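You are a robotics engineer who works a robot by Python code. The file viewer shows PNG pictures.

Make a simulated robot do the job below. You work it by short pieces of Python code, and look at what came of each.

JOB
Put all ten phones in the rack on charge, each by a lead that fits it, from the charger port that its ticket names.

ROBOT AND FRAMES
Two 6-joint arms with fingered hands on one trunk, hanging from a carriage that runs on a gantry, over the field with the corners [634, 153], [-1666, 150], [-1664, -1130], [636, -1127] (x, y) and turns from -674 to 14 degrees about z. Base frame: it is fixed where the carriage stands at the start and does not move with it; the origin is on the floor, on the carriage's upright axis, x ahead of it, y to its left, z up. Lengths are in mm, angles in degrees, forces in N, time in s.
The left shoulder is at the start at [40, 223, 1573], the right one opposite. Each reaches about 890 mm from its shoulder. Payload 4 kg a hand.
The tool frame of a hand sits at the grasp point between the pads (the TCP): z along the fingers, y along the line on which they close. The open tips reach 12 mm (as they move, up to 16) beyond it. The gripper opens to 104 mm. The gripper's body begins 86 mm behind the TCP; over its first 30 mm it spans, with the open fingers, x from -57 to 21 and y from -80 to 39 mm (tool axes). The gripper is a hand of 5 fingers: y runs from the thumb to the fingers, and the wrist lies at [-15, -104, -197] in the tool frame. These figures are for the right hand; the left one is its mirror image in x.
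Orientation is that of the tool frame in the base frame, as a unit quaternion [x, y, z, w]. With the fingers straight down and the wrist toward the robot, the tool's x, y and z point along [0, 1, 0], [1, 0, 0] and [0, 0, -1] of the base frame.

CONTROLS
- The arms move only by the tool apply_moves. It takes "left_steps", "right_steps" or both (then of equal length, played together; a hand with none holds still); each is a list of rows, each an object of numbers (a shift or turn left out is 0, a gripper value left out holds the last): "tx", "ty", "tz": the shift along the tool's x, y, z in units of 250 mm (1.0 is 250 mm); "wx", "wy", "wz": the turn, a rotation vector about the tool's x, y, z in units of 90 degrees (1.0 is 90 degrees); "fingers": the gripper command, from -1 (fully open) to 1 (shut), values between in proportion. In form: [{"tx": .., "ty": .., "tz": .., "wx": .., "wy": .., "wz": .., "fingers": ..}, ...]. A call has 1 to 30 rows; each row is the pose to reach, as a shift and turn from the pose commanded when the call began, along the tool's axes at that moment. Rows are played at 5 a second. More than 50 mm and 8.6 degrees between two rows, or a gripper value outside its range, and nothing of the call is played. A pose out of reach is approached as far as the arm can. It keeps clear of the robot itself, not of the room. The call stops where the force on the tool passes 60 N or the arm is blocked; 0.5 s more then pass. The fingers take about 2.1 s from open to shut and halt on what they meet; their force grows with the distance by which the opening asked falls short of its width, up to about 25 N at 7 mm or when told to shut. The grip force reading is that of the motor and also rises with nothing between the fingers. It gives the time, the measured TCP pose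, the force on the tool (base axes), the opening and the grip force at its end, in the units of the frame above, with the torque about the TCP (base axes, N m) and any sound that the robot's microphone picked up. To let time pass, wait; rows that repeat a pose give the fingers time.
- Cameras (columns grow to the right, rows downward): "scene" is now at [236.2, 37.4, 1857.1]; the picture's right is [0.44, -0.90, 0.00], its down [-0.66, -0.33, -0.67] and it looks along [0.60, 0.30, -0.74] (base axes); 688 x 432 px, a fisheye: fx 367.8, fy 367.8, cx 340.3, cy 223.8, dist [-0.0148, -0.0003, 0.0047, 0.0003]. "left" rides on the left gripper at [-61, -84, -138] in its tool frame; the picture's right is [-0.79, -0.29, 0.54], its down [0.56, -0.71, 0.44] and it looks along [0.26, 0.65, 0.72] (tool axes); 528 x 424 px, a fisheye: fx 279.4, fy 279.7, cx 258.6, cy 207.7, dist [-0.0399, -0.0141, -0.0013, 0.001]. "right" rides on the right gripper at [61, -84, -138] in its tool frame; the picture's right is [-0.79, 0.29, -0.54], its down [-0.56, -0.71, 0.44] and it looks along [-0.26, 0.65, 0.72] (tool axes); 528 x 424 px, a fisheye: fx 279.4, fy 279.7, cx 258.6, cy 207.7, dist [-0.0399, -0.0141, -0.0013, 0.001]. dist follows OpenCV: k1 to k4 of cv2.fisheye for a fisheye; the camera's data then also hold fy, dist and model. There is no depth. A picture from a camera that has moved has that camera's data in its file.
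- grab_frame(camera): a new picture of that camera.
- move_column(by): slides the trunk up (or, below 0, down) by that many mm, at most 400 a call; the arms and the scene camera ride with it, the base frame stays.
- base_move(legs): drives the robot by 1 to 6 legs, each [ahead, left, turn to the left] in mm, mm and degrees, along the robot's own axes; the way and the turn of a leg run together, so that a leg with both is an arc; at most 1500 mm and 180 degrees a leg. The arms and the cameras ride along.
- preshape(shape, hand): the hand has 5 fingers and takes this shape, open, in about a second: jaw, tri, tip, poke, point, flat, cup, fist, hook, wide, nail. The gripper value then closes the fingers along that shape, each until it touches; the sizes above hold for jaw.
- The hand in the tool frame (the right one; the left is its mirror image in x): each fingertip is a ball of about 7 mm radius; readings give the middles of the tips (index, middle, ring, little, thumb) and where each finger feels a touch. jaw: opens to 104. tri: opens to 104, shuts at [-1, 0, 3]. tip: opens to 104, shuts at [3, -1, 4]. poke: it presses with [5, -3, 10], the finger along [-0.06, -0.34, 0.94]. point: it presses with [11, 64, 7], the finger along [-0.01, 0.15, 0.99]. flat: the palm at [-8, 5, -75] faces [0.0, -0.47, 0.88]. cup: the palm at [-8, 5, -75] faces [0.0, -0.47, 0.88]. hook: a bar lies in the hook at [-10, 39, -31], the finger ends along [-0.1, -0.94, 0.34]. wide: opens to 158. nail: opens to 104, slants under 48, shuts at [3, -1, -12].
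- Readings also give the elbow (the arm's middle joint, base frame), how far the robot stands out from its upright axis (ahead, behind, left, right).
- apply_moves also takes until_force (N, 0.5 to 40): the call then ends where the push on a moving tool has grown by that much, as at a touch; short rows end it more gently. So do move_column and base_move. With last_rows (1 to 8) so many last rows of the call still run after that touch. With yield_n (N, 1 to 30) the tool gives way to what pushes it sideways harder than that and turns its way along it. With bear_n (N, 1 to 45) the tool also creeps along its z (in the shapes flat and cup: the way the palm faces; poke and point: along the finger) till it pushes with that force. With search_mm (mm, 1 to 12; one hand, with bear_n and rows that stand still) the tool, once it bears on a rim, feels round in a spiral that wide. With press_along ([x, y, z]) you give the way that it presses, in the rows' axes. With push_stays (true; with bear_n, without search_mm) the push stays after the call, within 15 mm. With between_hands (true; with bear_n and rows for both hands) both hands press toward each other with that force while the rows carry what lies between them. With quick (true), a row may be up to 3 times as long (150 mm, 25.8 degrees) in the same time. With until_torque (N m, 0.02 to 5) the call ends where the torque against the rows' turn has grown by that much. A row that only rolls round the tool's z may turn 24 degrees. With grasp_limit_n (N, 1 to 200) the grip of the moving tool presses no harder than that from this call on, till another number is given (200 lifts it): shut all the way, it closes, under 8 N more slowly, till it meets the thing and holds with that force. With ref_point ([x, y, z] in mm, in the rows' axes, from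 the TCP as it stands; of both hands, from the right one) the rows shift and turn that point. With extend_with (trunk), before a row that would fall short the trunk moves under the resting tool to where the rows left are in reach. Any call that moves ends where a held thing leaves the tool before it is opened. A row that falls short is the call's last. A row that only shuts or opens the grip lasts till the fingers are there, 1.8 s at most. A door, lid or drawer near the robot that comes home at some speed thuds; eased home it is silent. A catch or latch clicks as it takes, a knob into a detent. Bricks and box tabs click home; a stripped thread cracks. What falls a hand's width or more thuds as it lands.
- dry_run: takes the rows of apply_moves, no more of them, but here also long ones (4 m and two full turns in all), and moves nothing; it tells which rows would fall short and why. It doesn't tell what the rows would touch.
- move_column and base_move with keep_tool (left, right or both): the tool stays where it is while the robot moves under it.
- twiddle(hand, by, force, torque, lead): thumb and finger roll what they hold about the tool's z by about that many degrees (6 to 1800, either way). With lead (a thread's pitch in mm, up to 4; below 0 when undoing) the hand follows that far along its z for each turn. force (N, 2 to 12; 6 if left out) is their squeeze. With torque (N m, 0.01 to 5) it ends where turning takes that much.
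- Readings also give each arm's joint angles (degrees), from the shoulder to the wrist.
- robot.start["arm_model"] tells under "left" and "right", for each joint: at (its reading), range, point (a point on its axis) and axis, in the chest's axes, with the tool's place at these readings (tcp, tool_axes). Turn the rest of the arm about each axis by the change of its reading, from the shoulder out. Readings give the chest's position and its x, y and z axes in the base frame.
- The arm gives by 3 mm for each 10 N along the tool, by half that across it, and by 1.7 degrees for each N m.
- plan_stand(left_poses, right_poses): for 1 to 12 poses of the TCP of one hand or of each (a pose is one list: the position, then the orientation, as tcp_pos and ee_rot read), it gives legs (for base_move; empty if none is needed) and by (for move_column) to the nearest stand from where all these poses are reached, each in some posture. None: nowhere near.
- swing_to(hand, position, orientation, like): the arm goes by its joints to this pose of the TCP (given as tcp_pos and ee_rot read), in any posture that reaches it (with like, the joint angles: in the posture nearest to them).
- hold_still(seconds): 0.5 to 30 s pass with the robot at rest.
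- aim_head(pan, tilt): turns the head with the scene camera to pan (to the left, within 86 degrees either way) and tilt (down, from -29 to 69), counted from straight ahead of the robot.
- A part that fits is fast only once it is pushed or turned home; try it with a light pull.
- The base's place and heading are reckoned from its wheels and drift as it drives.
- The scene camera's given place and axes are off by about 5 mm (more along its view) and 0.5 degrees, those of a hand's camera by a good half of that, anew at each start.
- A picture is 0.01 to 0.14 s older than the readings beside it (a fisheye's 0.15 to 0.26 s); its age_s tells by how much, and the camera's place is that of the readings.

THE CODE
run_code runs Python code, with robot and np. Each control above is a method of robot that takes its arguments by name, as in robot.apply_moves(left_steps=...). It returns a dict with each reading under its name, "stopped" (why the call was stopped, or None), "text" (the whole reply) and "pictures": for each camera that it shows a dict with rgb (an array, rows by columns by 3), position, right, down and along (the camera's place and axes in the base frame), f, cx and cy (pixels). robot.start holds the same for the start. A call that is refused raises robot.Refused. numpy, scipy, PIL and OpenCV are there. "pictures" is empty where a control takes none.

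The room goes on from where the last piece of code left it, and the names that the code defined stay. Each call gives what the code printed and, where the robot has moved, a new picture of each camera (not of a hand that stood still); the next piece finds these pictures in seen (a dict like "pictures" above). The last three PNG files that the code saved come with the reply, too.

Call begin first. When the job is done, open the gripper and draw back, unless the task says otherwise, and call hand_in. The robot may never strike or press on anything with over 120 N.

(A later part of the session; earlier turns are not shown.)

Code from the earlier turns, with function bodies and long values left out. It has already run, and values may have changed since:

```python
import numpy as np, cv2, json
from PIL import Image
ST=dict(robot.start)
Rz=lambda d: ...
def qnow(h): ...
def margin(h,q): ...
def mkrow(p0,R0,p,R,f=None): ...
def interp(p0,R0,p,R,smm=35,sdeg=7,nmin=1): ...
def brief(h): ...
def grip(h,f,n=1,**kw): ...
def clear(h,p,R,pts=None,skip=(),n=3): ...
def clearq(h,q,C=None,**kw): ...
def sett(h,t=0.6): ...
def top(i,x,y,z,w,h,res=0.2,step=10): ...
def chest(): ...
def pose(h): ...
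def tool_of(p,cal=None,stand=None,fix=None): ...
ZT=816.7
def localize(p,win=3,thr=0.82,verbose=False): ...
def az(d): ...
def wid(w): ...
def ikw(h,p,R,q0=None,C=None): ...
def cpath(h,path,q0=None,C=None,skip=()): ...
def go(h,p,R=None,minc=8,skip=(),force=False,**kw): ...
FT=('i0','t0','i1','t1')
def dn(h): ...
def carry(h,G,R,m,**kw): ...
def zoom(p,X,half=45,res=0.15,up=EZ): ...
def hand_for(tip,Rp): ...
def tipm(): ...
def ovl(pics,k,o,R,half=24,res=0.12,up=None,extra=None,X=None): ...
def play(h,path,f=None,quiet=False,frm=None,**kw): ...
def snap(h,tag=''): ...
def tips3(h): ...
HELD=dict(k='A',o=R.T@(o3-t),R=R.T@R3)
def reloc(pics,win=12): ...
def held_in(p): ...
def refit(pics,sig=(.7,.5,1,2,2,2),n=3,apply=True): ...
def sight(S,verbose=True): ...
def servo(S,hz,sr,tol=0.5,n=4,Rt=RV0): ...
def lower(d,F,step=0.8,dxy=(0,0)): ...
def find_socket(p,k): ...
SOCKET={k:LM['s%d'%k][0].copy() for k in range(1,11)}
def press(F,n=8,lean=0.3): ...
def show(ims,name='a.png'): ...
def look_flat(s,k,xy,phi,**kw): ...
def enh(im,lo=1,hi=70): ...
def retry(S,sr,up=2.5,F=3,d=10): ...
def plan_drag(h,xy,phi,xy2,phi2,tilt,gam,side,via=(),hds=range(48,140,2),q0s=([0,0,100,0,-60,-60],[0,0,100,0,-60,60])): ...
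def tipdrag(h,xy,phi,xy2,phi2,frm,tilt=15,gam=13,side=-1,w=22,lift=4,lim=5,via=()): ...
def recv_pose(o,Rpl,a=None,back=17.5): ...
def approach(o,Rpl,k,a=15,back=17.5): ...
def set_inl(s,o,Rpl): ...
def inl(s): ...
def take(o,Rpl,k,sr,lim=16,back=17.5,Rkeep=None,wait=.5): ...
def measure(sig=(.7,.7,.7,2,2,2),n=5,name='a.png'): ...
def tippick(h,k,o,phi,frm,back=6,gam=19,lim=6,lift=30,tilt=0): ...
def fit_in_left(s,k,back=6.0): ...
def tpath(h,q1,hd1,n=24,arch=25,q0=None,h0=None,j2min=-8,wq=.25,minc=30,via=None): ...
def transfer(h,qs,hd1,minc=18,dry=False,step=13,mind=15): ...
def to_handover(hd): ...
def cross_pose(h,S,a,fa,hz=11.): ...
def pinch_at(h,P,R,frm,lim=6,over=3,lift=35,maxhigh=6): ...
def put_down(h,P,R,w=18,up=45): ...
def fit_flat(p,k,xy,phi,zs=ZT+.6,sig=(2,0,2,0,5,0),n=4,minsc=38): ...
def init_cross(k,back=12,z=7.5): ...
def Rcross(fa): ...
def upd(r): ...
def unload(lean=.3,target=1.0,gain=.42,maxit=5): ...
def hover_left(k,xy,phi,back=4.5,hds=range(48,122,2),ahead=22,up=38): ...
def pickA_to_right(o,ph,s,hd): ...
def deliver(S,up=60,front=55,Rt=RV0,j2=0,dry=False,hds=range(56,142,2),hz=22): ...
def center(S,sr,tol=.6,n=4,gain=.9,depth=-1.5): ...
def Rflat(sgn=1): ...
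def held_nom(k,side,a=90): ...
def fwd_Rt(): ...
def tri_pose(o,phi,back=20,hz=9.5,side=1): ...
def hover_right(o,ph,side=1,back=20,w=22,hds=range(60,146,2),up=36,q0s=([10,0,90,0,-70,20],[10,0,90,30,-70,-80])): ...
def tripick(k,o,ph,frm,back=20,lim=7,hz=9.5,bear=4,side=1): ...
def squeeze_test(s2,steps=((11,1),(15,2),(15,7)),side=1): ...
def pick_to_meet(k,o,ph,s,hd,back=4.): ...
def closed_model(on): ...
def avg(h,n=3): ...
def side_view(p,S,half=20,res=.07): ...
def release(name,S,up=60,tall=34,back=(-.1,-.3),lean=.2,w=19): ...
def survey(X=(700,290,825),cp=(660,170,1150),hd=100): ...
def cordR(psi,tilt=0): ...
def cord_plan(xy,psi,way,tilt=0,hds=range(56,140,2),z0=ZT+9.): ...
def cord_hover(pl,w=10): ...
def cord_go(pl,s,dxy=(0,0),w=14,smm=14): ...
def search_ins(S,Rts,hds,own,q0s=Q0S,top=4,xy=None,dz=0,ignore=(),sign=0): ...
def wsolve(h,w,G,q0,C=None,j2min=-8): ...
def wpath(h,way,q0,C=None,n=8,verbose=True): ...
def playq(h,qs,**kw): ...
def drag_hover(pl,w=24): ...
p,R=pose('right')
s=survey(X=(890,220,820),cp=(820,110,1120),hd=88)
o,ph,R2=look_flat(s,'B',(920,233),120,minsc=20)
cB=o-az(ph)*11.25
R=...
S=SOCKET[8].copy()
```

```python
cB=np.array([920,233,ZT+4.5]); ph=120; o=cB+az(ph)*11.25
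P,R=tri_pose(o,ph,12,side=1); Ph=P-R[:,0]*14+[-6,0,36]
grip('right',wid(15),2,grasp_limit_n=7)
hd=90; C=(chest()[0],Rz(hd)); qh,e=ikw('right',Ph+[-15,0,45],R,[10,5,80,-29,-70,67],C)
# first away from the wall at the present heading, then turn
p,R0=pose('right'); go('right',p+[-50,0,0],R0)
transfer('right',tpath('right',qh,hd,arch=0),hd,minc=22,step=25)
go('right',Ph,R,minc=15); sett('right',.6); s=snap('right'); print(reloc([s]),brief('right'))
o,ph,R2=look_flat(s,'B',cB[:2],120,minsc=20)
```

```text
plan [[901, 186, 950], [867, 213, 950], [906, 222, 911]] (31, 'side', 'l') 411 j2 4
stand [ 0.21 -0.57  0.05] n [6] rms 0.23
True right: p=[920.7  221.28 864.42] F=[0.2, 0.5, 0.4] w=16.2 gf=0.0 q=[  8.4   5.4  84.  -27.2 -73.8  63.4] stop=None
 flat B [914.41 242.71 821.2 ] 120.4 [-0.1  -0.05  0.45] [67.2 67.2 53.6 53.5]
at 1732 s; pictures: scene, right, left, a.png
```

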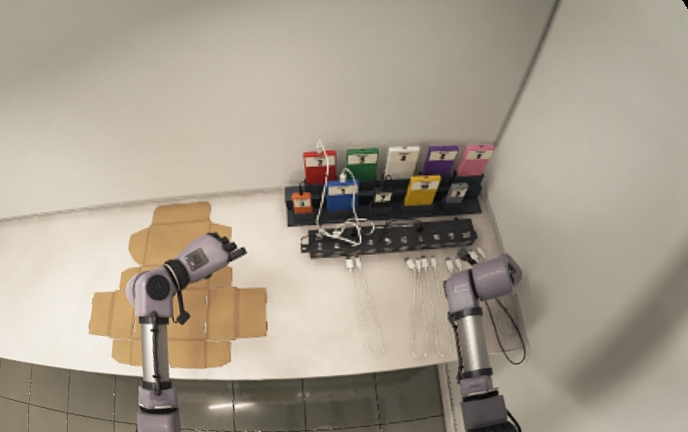

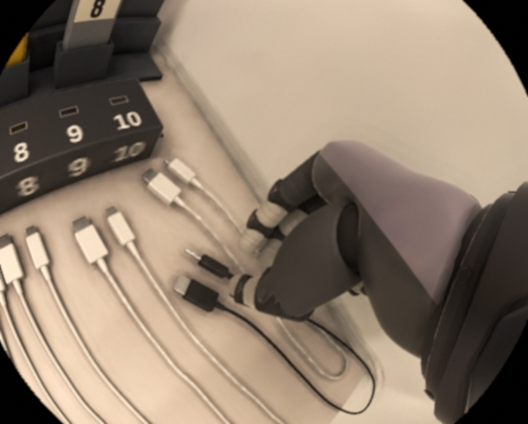

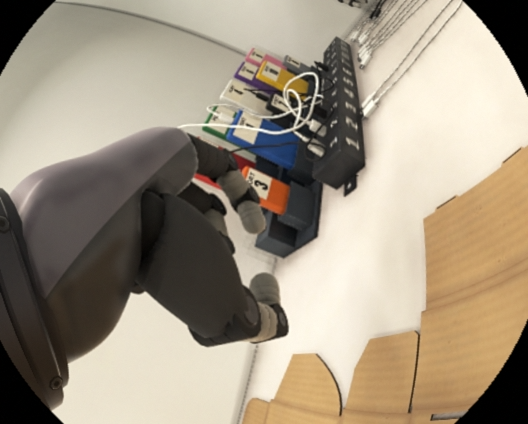

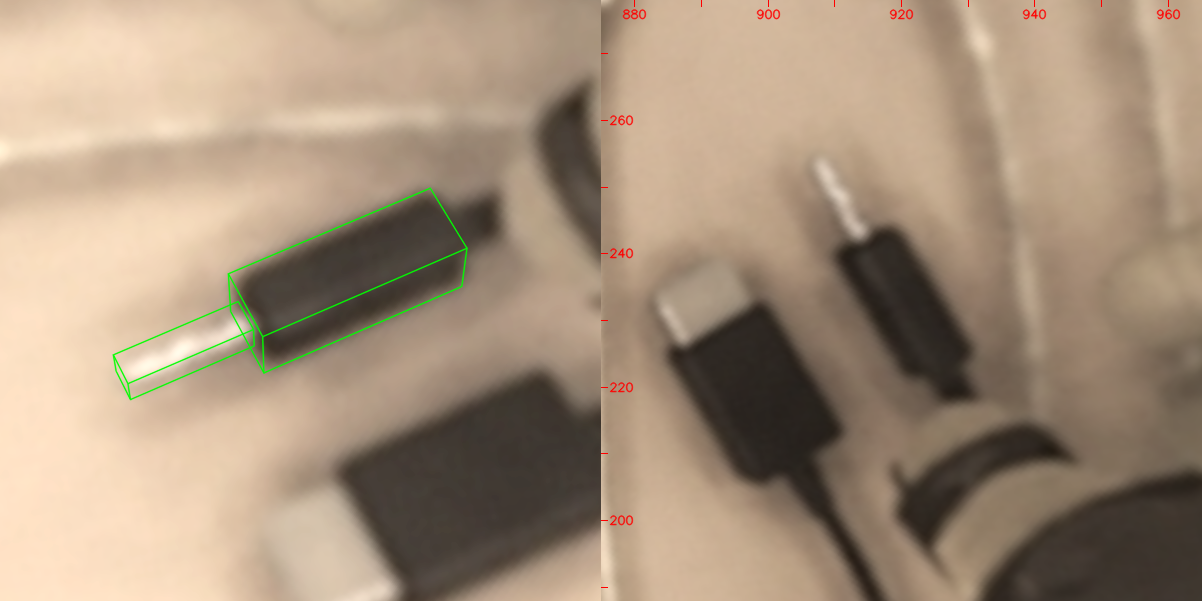

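```python
t,R=tool_of(s); thumb=np.array([4.6,-19.6,12.4]); G=np.array([899.5,218,ZT+8.3]); P=G-R@thumb
print(clear('right',P,R,skip=FT),clear('right',P+[16,-36,0],R,skip=FT))
play('right',interp(t,R,P+[0,0,7],R,smm=10)+[(P+[0,0,7],R)],frm=(t,R)); lower(10,2,step=1.); print(pose('right')[0]-P,ST['right_touch'])
p,R0=pose('right'); rows=[mkrow(p,R0,p+np.array([13,-36,0])*k/8,R0) for k in range(1,9)]
r=upd(robot.apply_moves(right_steps=rows,bear_n=2,press_along=dn('right'))); print(brief('right'),ST['right_touch'])
p,R0=pose('right'); play('right',[(p+[0,0,z],R0) for z in(6,16,28)]); go('right',Ph,R,minc=15); sett('right',.5); s=snap('right'); localize(s,3)
o,ph,R2=look_flat(s,'B',(920,233),120,minsc=20)
```

```text
[(24, 'side', 'l'), (44, 'table', 'm'), (78, 'chg', 'i2')] [(8, 'side', 'l'), (44, 'table', 'm'), (116, 'chg', 'i2')]
 lower [-0.11  0.65 -8.9 ] F [0.2, -1.2, 0.5] ['stopped in row 10 (right hand): the force on the tool changed by as much as was asked; the'] {}
[-0.82  1.07 -0.85] [None, None, None, None, [4.1, -18.2, 12.0]]
right: p=[929.47 187.19 832.44] F=[-0.4, 0.4, 0.7] w=16.8 gf=0.0 q=[  2.9   6.9  84.4 -26.6 -69.5  66.2] stop=None None
 flat B [913.31 238.55 821.2 ] 123.7 [ 2.29 -3.07  3.75] [35.3 35.1 35.1 35.1]
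at 1740 s; pictures: scene, a.png
```

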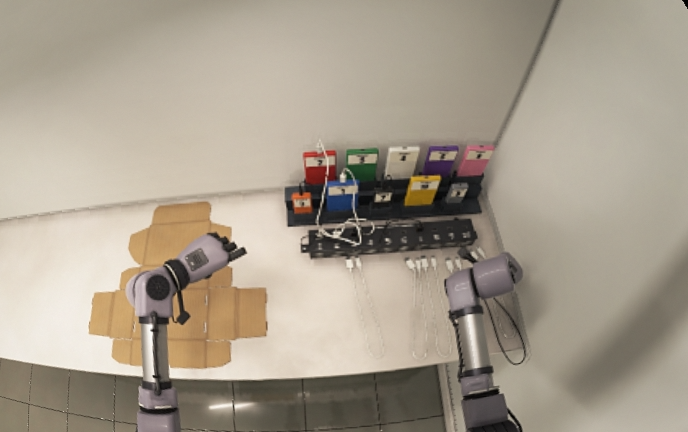

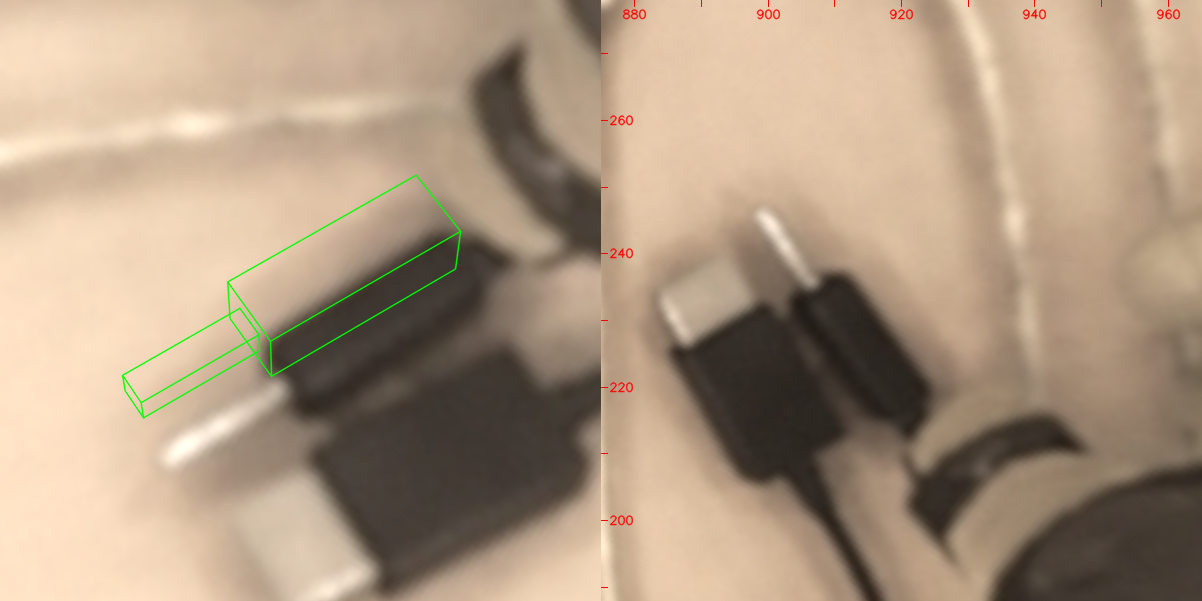

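```python
t,R=tool_of(s)
p,R0=pose('right'); Rk=Rz(-15)@R0; go('right',p+[-15,0,8],Rk)
upd(robot.preshape(shape='poke',hand='right')); sett('right',.5); print(ST['right_fingertips']); s=snap('right'); localize(s,3); t,R=tool_of(s)
pk=np.array([5.4,-.6,10.4]); G=np.array([897,219.5,ZT+8.3]); P=G-R@pk
print(clear('right',P,R,skip=FT),clear('right',P+[13,-36,0],R,skip=FT))
play('right',interp(t,R,P+[0,0,7],R,smm=10)+[(P+[0,0,7],R)],frm=(t,R)); lower(10,2,step=1.); print(pose('right')[0]-P,ST['right_touch'])
s1=snap('right'); show([zoom(s1,G,35,.12)[0]])
```

```text
[[4.6, -0.4, 3.6], [-10.2, -3.1, -47.3], [-26.2, -6.9, -54.8], [-42.5, -10.2, -60.2], [6.3, -3.6, -42.1]]
[(42, 'table', 'm'), (51, 'side', 'i2'), (93, 'chg', 'i2')] [(38, 'side', 'i2'), (42, 'table', 'm'), (129, 'chg', 'i2')]
 lower [ 0.   -2.34 -6.59] F [-0.5, 1.3, 0.7] ['stopped in row 10 (right hand): the force on the tool changed by as much as was asked; the'] {}
[ 0.96 -1.71  0.33] [[10.0, 1.4, 9.5], None, None, None, None]
at 1747 s; pictures: scene, right, a.png
```

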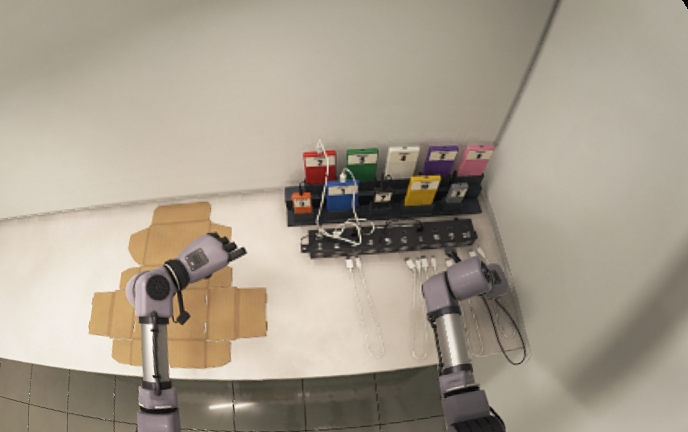

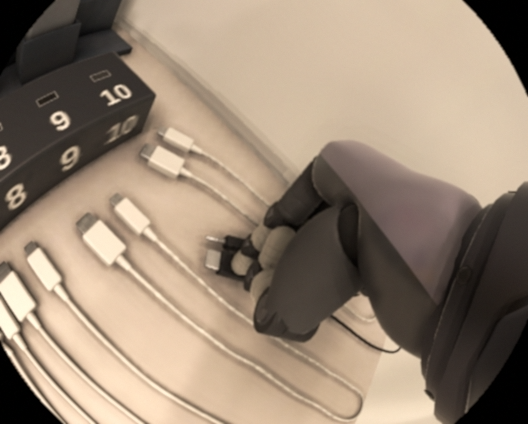

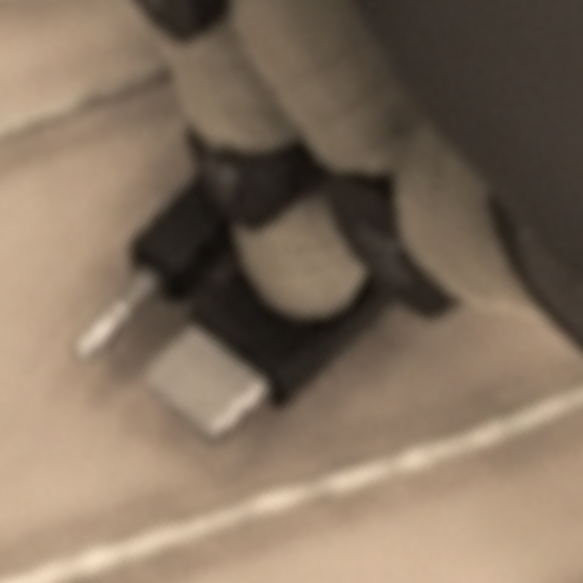

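```python
def slide(d,F=3,n=6,pre=4):
    p,R0=pose('right'); rows=[dict()]*pre+[mkrow(p,R0,p+np.r_[d,0]*k/n,R0) for k in range(1,n+1)]
    r=upd(robot.apply_moves(right_steps=rows,bear_n=F,press_along=dn('right'))); print(pose('right')[0]-p,r['right_contact_force'],ST['right_touch'])
slide((3,-12)); s1=snap('right'); localize(s1,3); show([zoom(s1,G,35,.12)[0]])
```

```text
[ 2.52 -9.19 -0.08] [-0.1, 0.8, 1.2] [[9.8, 3.6, 10.5], None, None, None, None]
at 1750 s; pictures: scene, right, a.png
```

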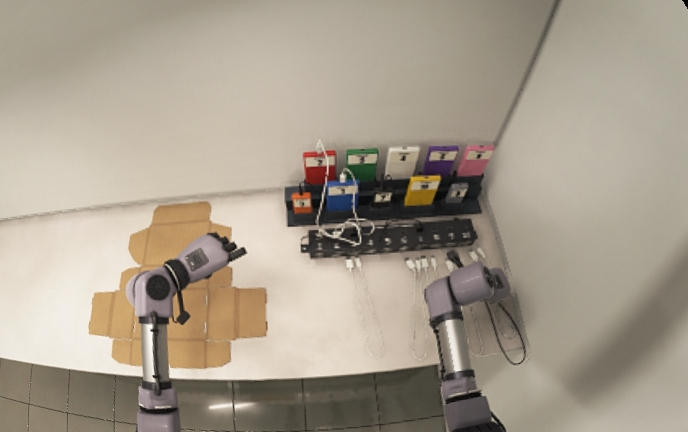

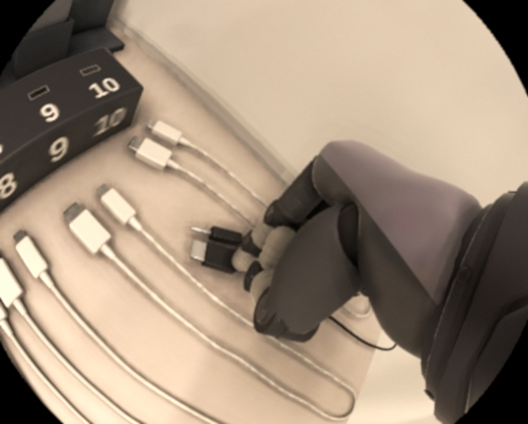

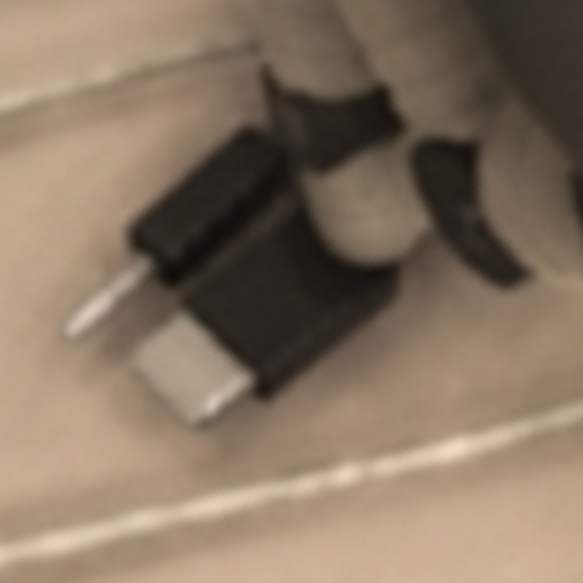

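```python
p,R0=pose('right'); play('right',[(p+[0,0,z],R0) for z in(5,12)]+[(p+[5,-12,22],R0)]); sett('right',.5); s=snap('right'); localize(s,3); t,R=tool_of(s)
oA,phA,RA=fit_flat(s,'A',(897,219.5),120,sig=(2,0,2,0,5,0),minsc=20); im0=top(s,905,225,ZT+5,90,90,.15,10)
ball=np.array([5.2,-.2,3.6]); G=np.r_[(oA+az(phA)*(9+10))[:2],ZT+8.6]; P=G-R@ball; print(G)
play('right',interp(t,R,P+[0,0,16],R,smm=10)+[(P+[0,0,6],R)]*2,frm=(t,R)); lower(9,1.8,step=1.); print(pose('right')[0]-P,ST['right_touch'])
p,R0=pose('right'); p=p+[0,0,.8]; play('right',interp(p,R0,p-az(phA-2)*42,R0,smm=3),until_force=3); print(brief('right'),ST['right_touch'])
p,R0=pose('right'); play('right',[(p+az(phA)*3+[0,0,z],R0) for z in(5,14,28)]); sett('right',.5); s=snap('right'); localize(s,3)
show([im0,top(s,910,210,ZT+5,100,100,.167,10)])
```

```text
flat A [893.79 229.69 821.2 ] 119.5 [-2.21 -0.82 -0.53] [70.5 68.2 68.2 63.4]
[884.44 246.23 825.3 ]
 lower [ 2.3  -0.53 -5.  ] F [-0.7, -0.6, 1.3] ['stopped in row 9 (right hand): the force on the tool changed by as much as was asked; the '] {}
[ 1.2  -0.21 -0.84] [[10.6, 1.6, 9.8], None, None, None, None]
right: p=[905.54 203.87 827.75] F=[0.7, -0.1, -0.5] w=0.0 gf=0.0 q=[  9.6   1.4  75.2 -35.5 -76.4  81.1] stop=None None
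at 1761 s; pictures: scene, right, a.png
```

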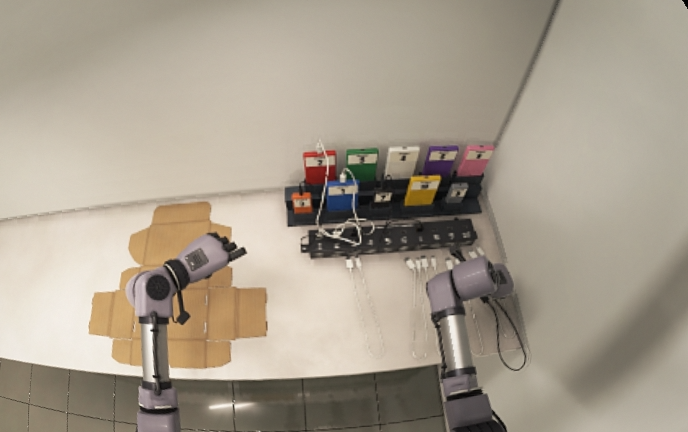

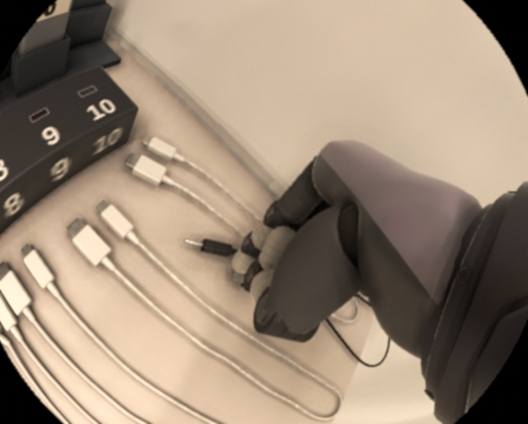

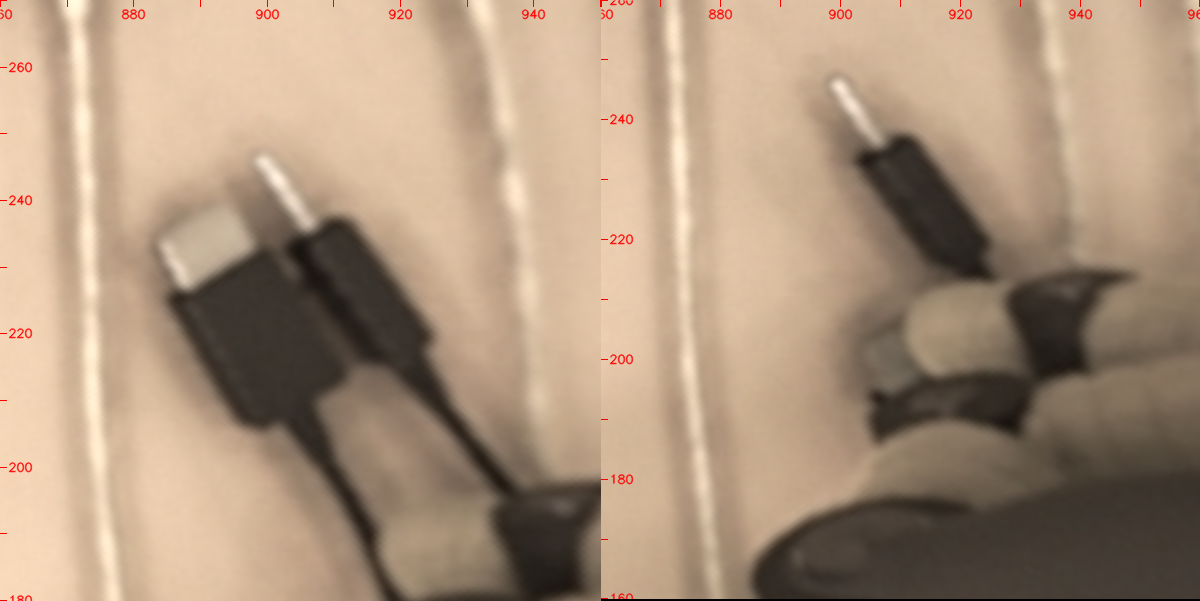

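```python
o,ph,R2=fit_flat(s,'B',(914,226),125,minsc=20)
p,R0=pose('right'); go('right',p+[-5,5,22],R0)
upd(robot.preshape(shape='tri',hand='right')); grip('right',wid(16),2,grasp_limit_n=7)
P,R=tri_pose(o,ph,12,side=1); Ph=P-R[:,0]*14+[-8,0,36]; print(clear('right',P,R,skip=FT),clear('right',Ph,R))
go('right',Ph,R,minc=15); sett('right',.6); s=snap('right'); localize(s,3); print(s['fix'])
o,ph,R2=look_flat(s,'B',(o-az(ph)*11.25)[:2],ph,minsc=20)
```

```text
flat B [906.79 236.12 821.2 ] 126.3 [-0.15  1.18  1.28] [62. 62. 62. 62.]
[(26, 'side', 'l'), (37, 'table', 'm'), (67, 'chg', 'i2')] [(26, 'side', 'l'), (37, 'table', 'i0'), (87, 'chg', 'i1')]
[-0.19  0.15  0.88  0.04 -0.03 -0.02]
 flat B [906.86 235.51 821.2 ] 126.0 [ 0.37 -0.54 -0.33] [65.6 65.6 65.6 55. ]
at 1767 s; pictures: scene, right, a.png
```

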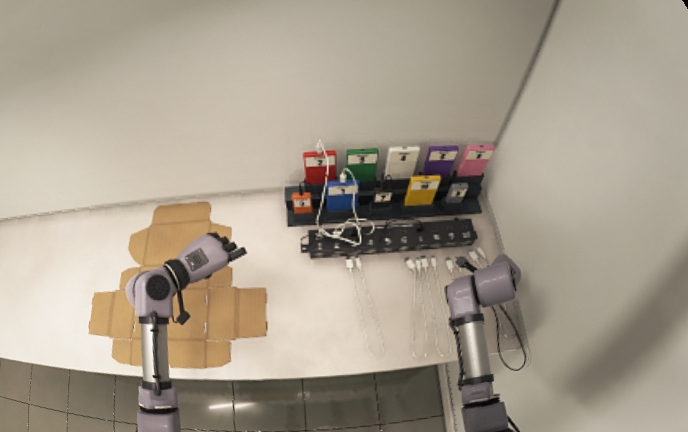

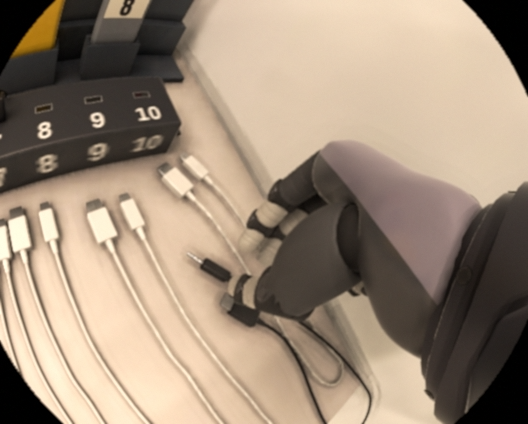

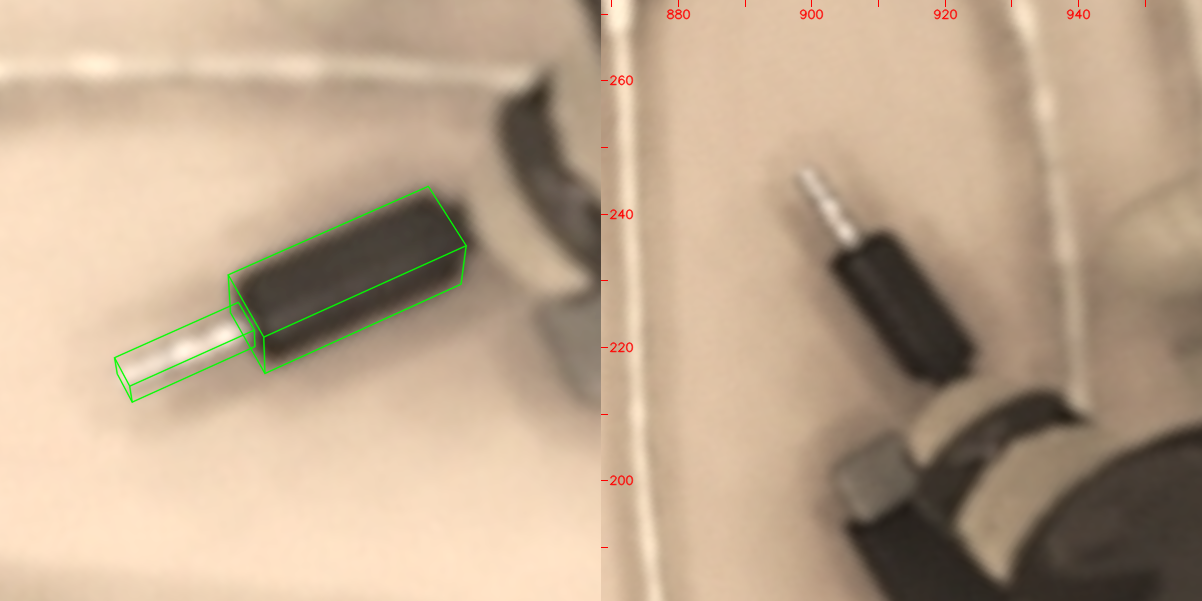

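```python
s1,s2=tripick('B',o,ph,tool_of(s),back=12)
grip('right',1,4,grasp_limit_n=14); sett('right',1); print(tips3('right'),ST['right_grip_width'],ST['right_grip_force'])
p,R=pose('right'); play('right',interp(p,R,p+[-25,15,45],R,smm=12)); sett('right',.6); print(tips3('right'))
sr=snap('right'); localize(sr,3); init_cross('B'); o2,R2=refit([sr],sig=(1.5,1,2,4,4,3),n=5); print(HELD,tipm())
show([zoom(s1,tool_of(s1)[0],40,.133)[0],ovl([sr],'B',o2,R2,24,.08)])
```

```text
lower [ 2.3  -0.34 -6.6 ] F [-0.4, -0.7, 0.2] ['stopped in row 10 (right hand): the force on the tool changed by as much as was asked; the'] {}
 down [1.5  0.6  0.59] [None, None, None, None, [3.6, -19.4, 11.7]]
 shut 5.3 6.5 ([[5.8, 11.1, 4.0], [-10.0, 9.2, 4.5], [-0.3, -8.6, 2.8]], [[7.6, 5.9, 3.8], [-10.6, 3.2, 4.6], [0.3, -5.1, 5.5]])
 lift ([[5.8, 11.1, 4.0], [-10.8, 9.9, 3.4], [-0.3, -8.6, 2.8]], [[7.4, 6.5, 4.0], [-9.9, 4.2, 3.7], [-1.0, -3.7, 2.8]])
([[5.7, 10.4, 4.1], [-9.5, 9.7, 3.6], [-0.3, -8.6, 2.8]], [[6.7, 4.9, 3.0], [-10.6, 4.2, 2.3], [0.1, -3.9, 2.5]]) 5.3 13.6
([[5.7, 10.4, 4.1], [-9.5, 9.7, 3.6], [-0.3, -8.6, 2.8]], [[7.5, 5.1, 3.2], [-10.4, 3.8, 3.1], [-1.4, -4.1, 2.5]])
 refit [ 0.95  0.15  0.5  -0.42  1.28 -0.49] [np.float64(35.0), np.float64(35.0), np.float64(32.4), np.float64(32.4)]
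{'k': 'B', 'o': array([10.9 ,  1.04,  8.78]), 'R': array([[-0.02,  0.04,  1.  ],
       [ 0.01, -1.  ,  0.04],
       [ 1.  ,  0.01,  0.02]])} [24.38  1.56  9.08]
at 1778 s; pictures: scene, right, a.png
```

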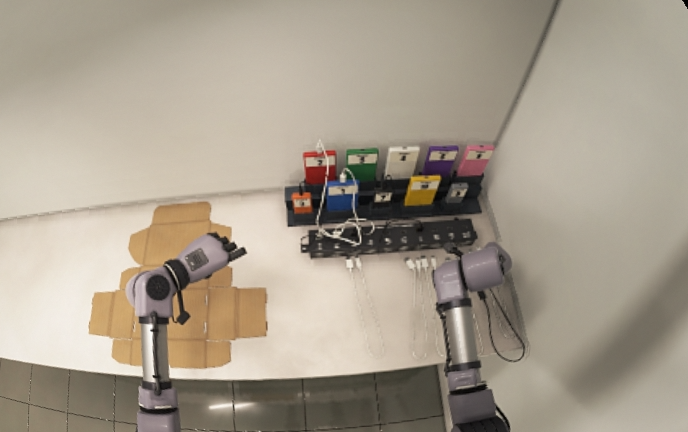

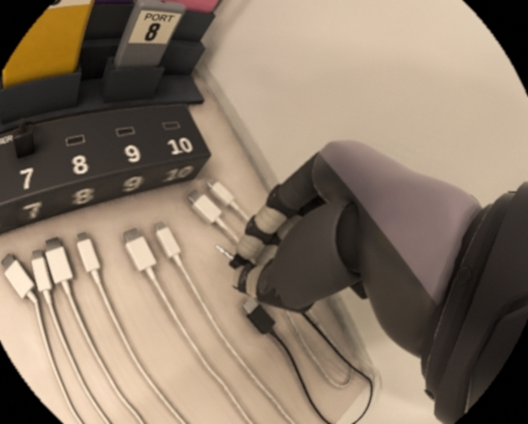

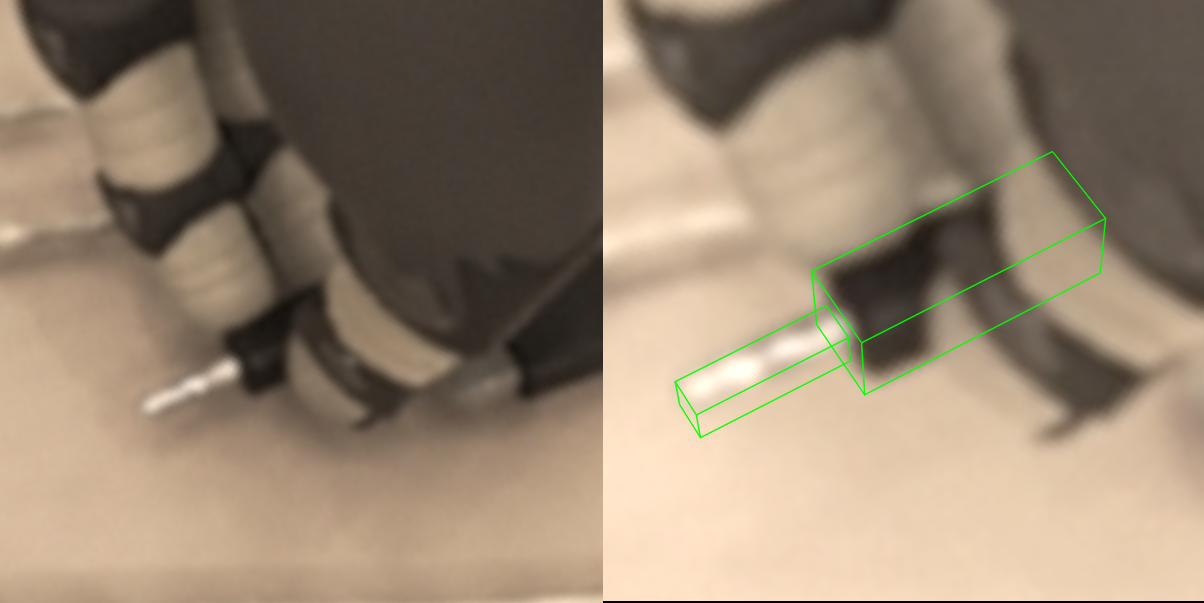

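```python
S=SOCKET[8].copy()
out=search_ins(S,[Rcross(fa) for fa in(68,70,72,74)],range(88,106,3),('ph8',),top=5,sign=1)
hd=97; C=(chest()[0],Rz(hd)); fa=71; Rt=Rcross(fa)
Ppre,Rpre=hand_for(S+[0,0,45]-az(fa)*40+[8,0,0],Rt); qpre,e=ikw('right',Ppre,Rpre,[20,17,43,-28,35,-50],C); print(np.round(qpre),e,Ppre,brief('right'))
qa=wsolve('right',np.array([-30,-88,55.]),np.array([830,235,945.]),qnow('right'),C); print(qa)
qs=wpath('right',[((qpre[3],-78,qpre[5]),(840,235,970)),((qpre[3],-25,qpre[5]),(850,290,1010)),((qpre[3],10,qpre[5]),(865,360,1018)),(qpre[3:],Ppre)],qa,C)
```

```text
26 1 91 [ 26.  12.  36. -38.  35. -48.] (17, 'ph10', 'i2')
     26 1 94 [ 23.  15.  41. -35.  33. -47.] (17, 'ph10', 'i2')
     27 1 88 [ 31.   9.  30. -41.  37. -49.] (17, 'ph10', 'i2')
     28 1 97 [ 19.  17.  45. -31.  31. -48.] (17, 'ph10', 'i2')
     28 0 88 [ 30.   8.  32. -39.  35. -51.] (15, 'ph10', 'i2')
[  7.  22.  69. -40.  21. -31.] 0.023046222342780923 [ 874.79  407.34 1005.83] right: p=[889.01 243.77 881.25] F=[-0.9, 1.1, -0.5] w=5.3 gf=14.0 q=[ 11.    1.9  84.4 -28.6 -73.6  56.7] stop=None
[  5.85   1.22 102.51 -30.   -88.    55.  ]
[  6.   1. 103. -30. -88.  55.] [830. 235. 945.] x [-0.61  0.79 -0.  ] z [-0. -0. -1.] [(109, 'side', 'l')]
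[  7.  -0. 102. -33. -85.  29.] [833. 235. 952.] x [-0.82  0.5  -0.26] z [ 0.22 -0.13 -0.97] [(111, 'side', 'l')]
[  7.  -2. 101. -36. -82.   3.] [836. 235. 960.] x [-0.86  0.13 -0.5 ] z [ 0.47 -0.17 -0.86] [(119, 'chg', 'i1')]
[  7.  -5. 101. -39. -79. -22.] [839. 235. 967.] x [-0.7  -0.26 -0.66] z [ 0.7  -0.12 -0.7 ] [(117, 'A7', 'i2')]
[ -0.  -4. 105. -40. -60. -31.] [843. 253. 983.] x [-0.52 -0.3  -0.8 ] z [ 0.79  0.19 -0.59] [(124, 'A7', 'i2')]
[ -7.   3. 105. -40. -34. -31.] [ 848.  281. 1003.] x [-0.32 -0.21 -0.92] z [ 0.75  0.54 -0.38] [(128, 'A7', 'i1')]
[ -8.  15.  95. -40.  -8. -31.] [ 857.  325. 1014.] x [-0.05 -0.12 -0.99] z [ 0.57  0.81 -0.13] [(98, 'side', 'wrist')]
[  2.  22.  77. -40.  15. -31.] [ 870.  384. 1012.] x [ 0.05 -0.04 -1.  ] z [ 0.36  0.93 -0.02] [(35, 'side', 'wrist')]
[  7.  22.  69. -40.  21. -31.] [ 875.  407. 1006.] x [ 0.03 -0.03 -1.  ] z [ 0.33  0.94 -0.02] [(23, 'side', 'wrist')]
at 1778 s; pictures: none, as the robot has not moved
```

```python
hd=94; C=(chest()[0],Rz(hd)); fa=70; Rt=Rcross(fa)
Ppre,Rpre=hand_for(S+[0,0,45]-az(fa)*40+[3,0,0],Rt); qpre,e=ikw('right',Ppre,Rpre,[20,17,43,-28,35,-50],C); print(np.round(qpre),e)
qa=wsolve('right',np.array([-30,-88,55.]),np.array([845,235,945.]),qnow('right'),C)
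transfer('right',tpath('right',qa,hd,arch=0),hd,step=20)
qs=wpath('right',[((qpre[3],-78,qpre[5]),(855,225,970)),((qpre[3],-25,qpre[5]),(850,290,1010))],qnow('right'),verbose=False); print(min(q[1] for q in qs),min(clearq('right',q)[0] for q in qs))
playq('right',qs); sett('right',.5); print(brief('right'),tips3('right'))
```

```text
[ 10.  18.  67. -47.  22. -28.] 0.013740421500150143
 plan [[886, 228, 914], [850, 253, 914], [845, 235, 945]] (49, 'side', 'l') 390 j2 0
-7.999999999999999 (94, 'side', 'l')
 q [ -4.7   0.6 100.  -47.1 -25.2 -28.5] aim [ -5.   1. 100. -47. -25. -28.]
right: p=[ 850.41  290.68 1010.84] F=[0.3, 0.5, -0.4] w=4.5 gf=14.1 q=[ -4.8   0.6 100.1 -47.  -25.2 -28.6] stop=None ([[6.0, 9.9, 3.1], [-9.7, 7.8, 3.5], [-0.3, -8.6, 2.8]], [[6.8, 4.7, 3.2], [-10.3, 5.0, 3.8], [-0.1, -4.8, 3.1]])
at 1793 s; pictures: scene, right, left
```

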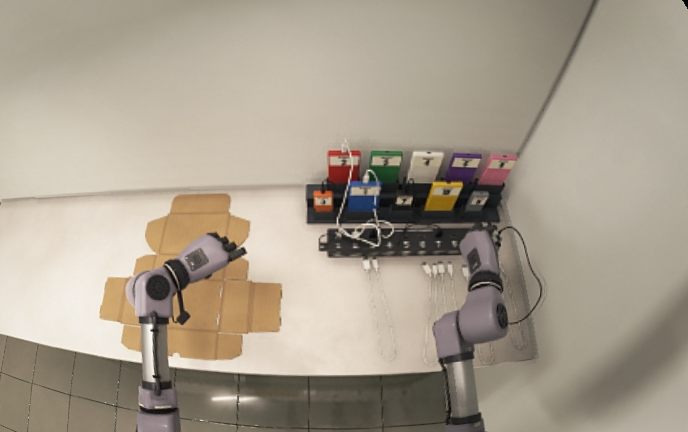

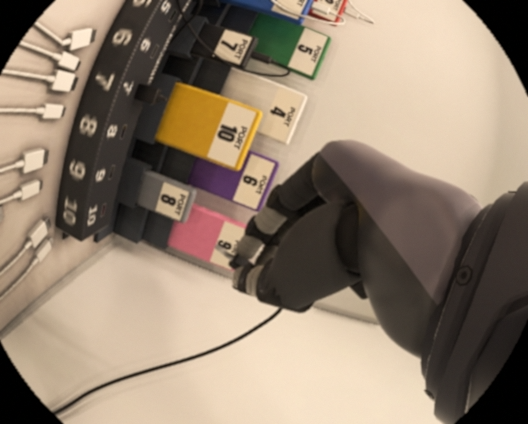

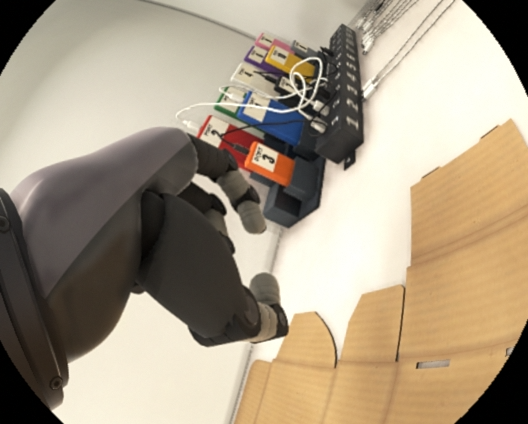

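```python
sr=snap('right'); reloc([sr,snap('left')]); o2,R2=refit([sr],sig=(.7,.5,1,2,2,2)); print(tipm()); im0=ovl([sr],'B',o2,R2,22,.08)
Ppre,Rpre=hand_for(S+[0,0,45]-az(fa)*40+[3,0,0],Rt); qpre,e=ikw('right',Ppre,Rpre,qpre); print(np.round(qpre),e)
w=qnow('right')[3:]
qs=wpath('right',[((w[0],12,w[2]),(864,372,1016)),(qpre[3:],Ppre)],qnow('right'),n=5)
n1=int(np.argmax([q[4]>11.5 for q in qs]))
playq('right',qs[:n1+1]); assert qnow('right')[4]>5
playq('right',qs[n1:]); sr,e=sight(S); print(brief('right'),tips3('right')); m=find_socket(sr,8)
show([im0,ovl([sr],'B',*held_in(sr),22,.08)])
```

```text
stand [-1.03 -0.44 -0.03] n [12, 3] rms 0.45
 refit [-0.19 -0.14 -0.21  1.53 -0.77  0.19] [np.float64(30.9), np.float64(30.9), np.float64(30.9)]
[24.14  2.45  8.5 ]
[ 10.  18.  66. -48.  22. -29.] 0.03624063556079933
[ -5.   1. 100. -47. -25. -29.] [ 849.  293. 1015.] x [-0.26 -0.14 -0.96] z [ 0.76  0.58 -0.29] [(131, 'A7', 'i1')]
[ -3.   9.  92. -47.  -9. -29.] [ 856.  327. 1015.] x [-0.1  -0.1  -0.99] z [ 0.64  0.75 -0.14] [(108, 'ph10', 'i0')]
[  1.  15.  82. -47.   7. -29.] [ 862.  361. 1016.] x [ 0.02 -0.05 -1.  ] z [ 0.49  0.87 -0.04] [(73, 'side', 'wrist')]
[ 10.  18.  66. -48.  22. -29.] [ 869.  408. 1006.] x [ 0.06 -0.03 -1.  ] z [ 0.35  0.94 -0.01] [(32, 'side', 'wrist')]
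[ 10.  18.  66. -48.  22. -29.] [ 869.  408. 1006.] x [ 0.06 -0.03 -1.  ] z [ 0.35  0.94 -0.01] [(32, 'side', 'wrist')]
 q [  3.3  17.3  78.9 -48.1  11.8 -27.4] aim [  3.  17.  79. -47.  12. -29.]
 q [ 10.7  18.7  66.3 -46.4  22.4 -29.9] aim [ 10.  18.  66. -48.  22. -29.]
 tip-socket [ -8.6  -38.36  46.41] tilt [ 0.64 -0.02 69.97]
right: p=[ 872.83  407.95 1006.96] F=[0.0, -0.4, -1.1] w=3.7 gf=13.6 q=[ 10.7  18.7  66.3 -46.6  22.3 -29.7] stop=None ([[6.9, 8.9, 4.2], [-10.4, 8.1, 2.8], [-0.2, -10.3, 2.4]], [[7.2, 5.4, 3.3], [-9.8, 3.7, 2.7], [0.1, -5.2, 3.4]])
 socket None ticket (array([ 0.17,  0.  , -0.1 ]), 0.95)
at 1796 s; pictures: scene, right, a.png
```

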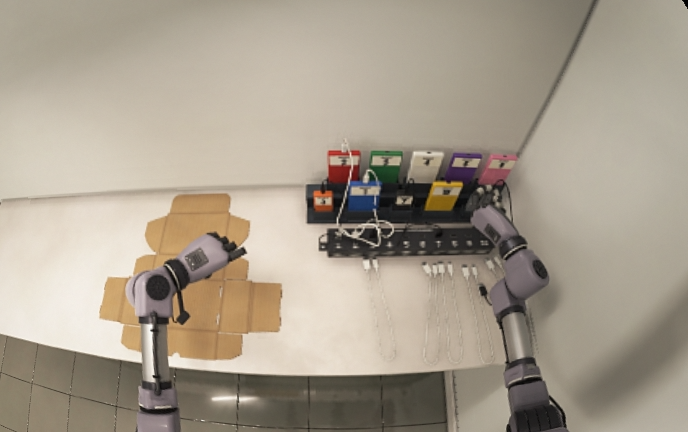

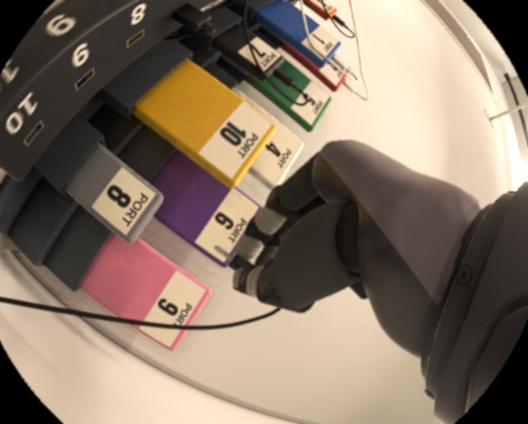

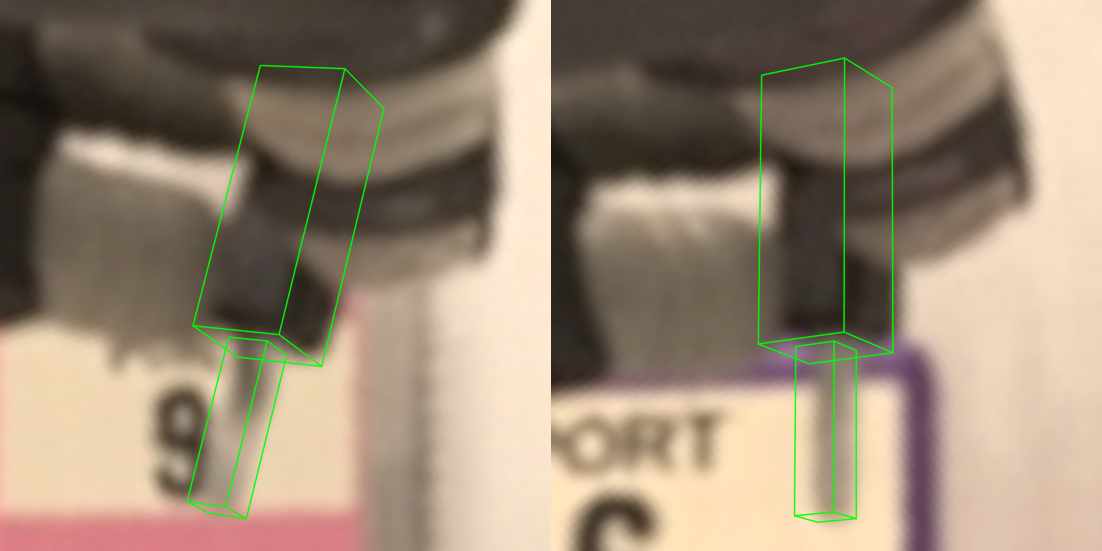

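```python
HELD['o']=HELD['o']+[0,-1.2,0]; o2,R2=refit([sr],sig=(.6,.4,.8,1.5,1.5,1.5)); print(tipm(),HELD['R'][:,2])
pn,Rn=hand_for(S,Rt); print(cpath('right',[(pn+[0,0,20],Rn),(pn,Rn),(pn-[0,0,12],Rn)],skip=FT),clear('right',pn-[0,0,12],Rn,skip=FT,n=3))
carry('right',S+[0,-4,24],Rn,tipm(),minc=8); sr,e=sight(S)
o2,R2=refit([sr],sig=(.6,.4,.8,1.5,1.5,1.5)); print(tipm())
sr=servo(S,4,sr,Rt=Rt,tol=.4,n=3); print(brief('right'),tips3('right'),sr['fix']); find_socket(sr,8)
o2,R2=refit([sr],sig=(.6,.4,.8,1.5,1.5,1.5),apply=False)
im,f,g=zoom(sr,S,26,.08); cv2.circle(im,tuple(int(v) for v in np.round(f(S))),4,(255,0,0),-1)
show([im,ovl([sr],'B',*held_in(sr),24,.08)])
```

```text
refit [ 0.02 -0.03  0.06  0.65 -0.21 -0.35] [np.float64(35.1), np.float64(35.1), np.float64(35.1)]
[24.18  1.61  8.42] [1.   0.08 0.01]
{'E': np.float64(0.2), 'j2': 15, 'mg': 38, 'cl': (16, 'ph10', 'i2'), 'q': array([ 22.,  15.,  41., -36.,  32., -49.])} [(16, 'ph10', 'i2'), (24, 'side', 'wrist'), (25, 'ph8', 'm')]
 tip-socket [-1.11 -5.43 23.57] tilt [ 0.07 -0.11 70.35]
 refit [ 0.07  0.05 -0.13  0.35  0.02 -0.29] [np.float64(36.5), np.float64(36.5), np.float64(36.5)]
[24.04  1.72  8.5 ]
 tip-socket [-0.59  0.76  3.7 ] tilt [-0.2   0.08 69.94]
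 tip-socket [ 0.75 -0.41  4.53] tilt [ 0.18 -0.18 69.91]
 tip-socket [-0.34  0.48  3.33] tilt [-0.27  0.08 69.9 ]
right: p=[878.66 446.85 963.64] F=[-0.4, -0.4, 0.2] w=3.7 gf=13.9 q=[ 21.3  15.4  46.3 -39.5  28.8 -43.8] stop=None ([[6.9, 8.9, 4.2], [-10.4, 8.1, 2.8], [-0.2, -10.3, 2.4]], [[7.5, 5.5, 2.9], [-10.0, 3.8, 3.9], [0.6, -4.8, 3.4]]) [-0.77  0.42  0.14  0.22  0.02  0.08]
 socket None ticket (array([ 0.12,  0.  , -0.06]), 0.92)
 refit [ 0.01 -0.01  0.09  0.72 -0.19 -0.24] [np.float64(34.1), np.float64(34.1), np.float64(34.1)]
at 1802 s; pictures: scene, right, a.png
```

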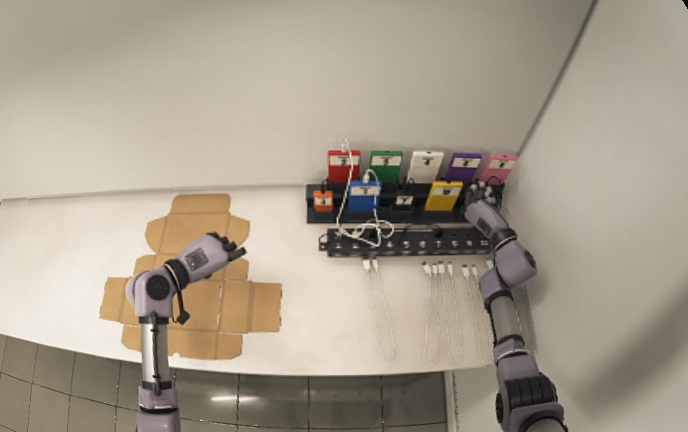

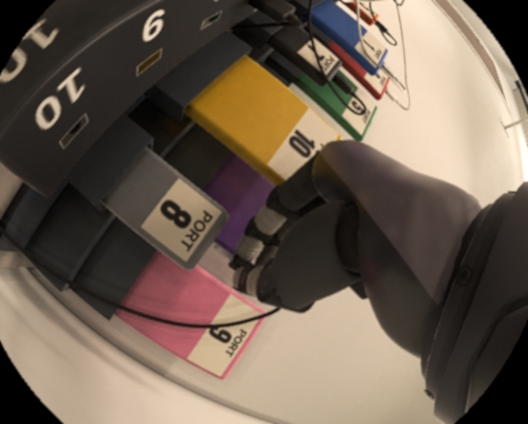

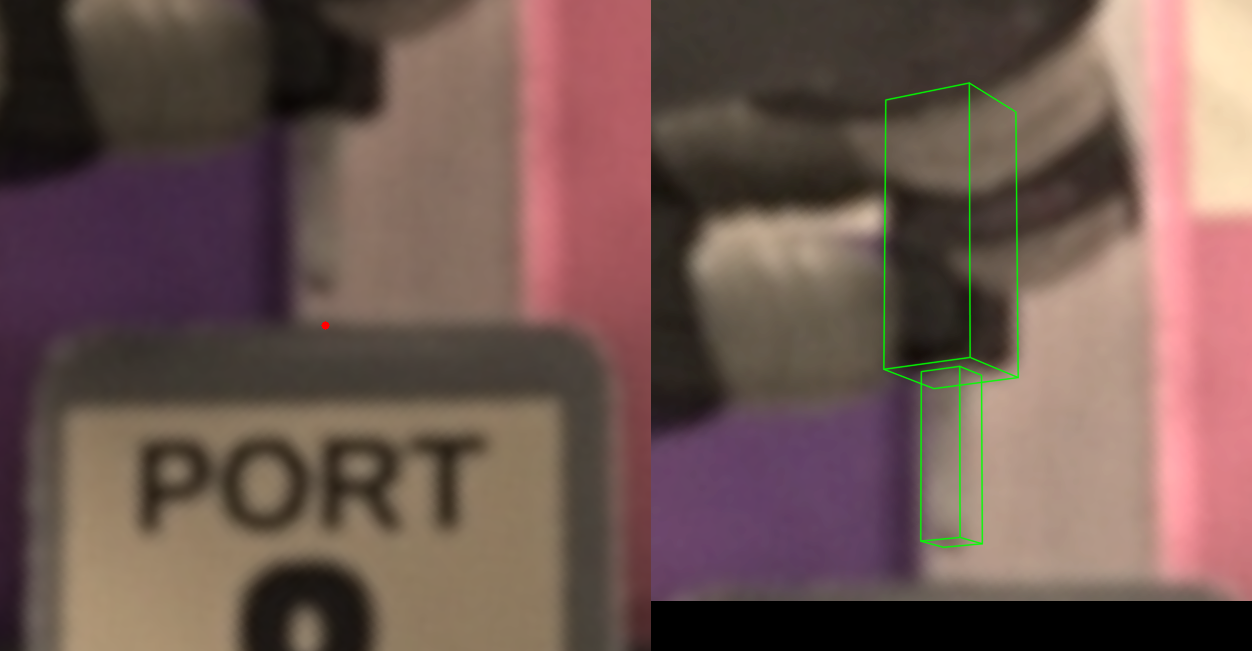

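```python
lower(12,3,dxy=(.9,-.3)); sr,e=sight(S); print(tips3('right'),ST['right_contact_force'])
im,f,g=zoom(sr,S,26,.08); cv2.circle(im,tuple(int(v) for v in np.round(f(S))),4,(255,0,0),-1); show([im])
```

```text
lower [ 0.09 -0.54 -7.09] F [0.5, -0.5, 0.9] ['stopped in row 13 (right hand): the force on the tool changed by as much as was asked; the'] {}
 tip-socket [-0.35 -0.18 -3.84] tilt [-0.26  0.11 69.9 ]
([[6.9, 8.9, 4.2], [-9.4, 7.3, 4.0], [1.3, -9.5, 3.5]], [[7.4, 5.2, 3.9], [-10.1, 4.1, 4.1], [-0.2, -4.6, 2.9]]) [2.0, 0.2, 0.0]
at 1806 s; pictures: scene, right, a.png
```

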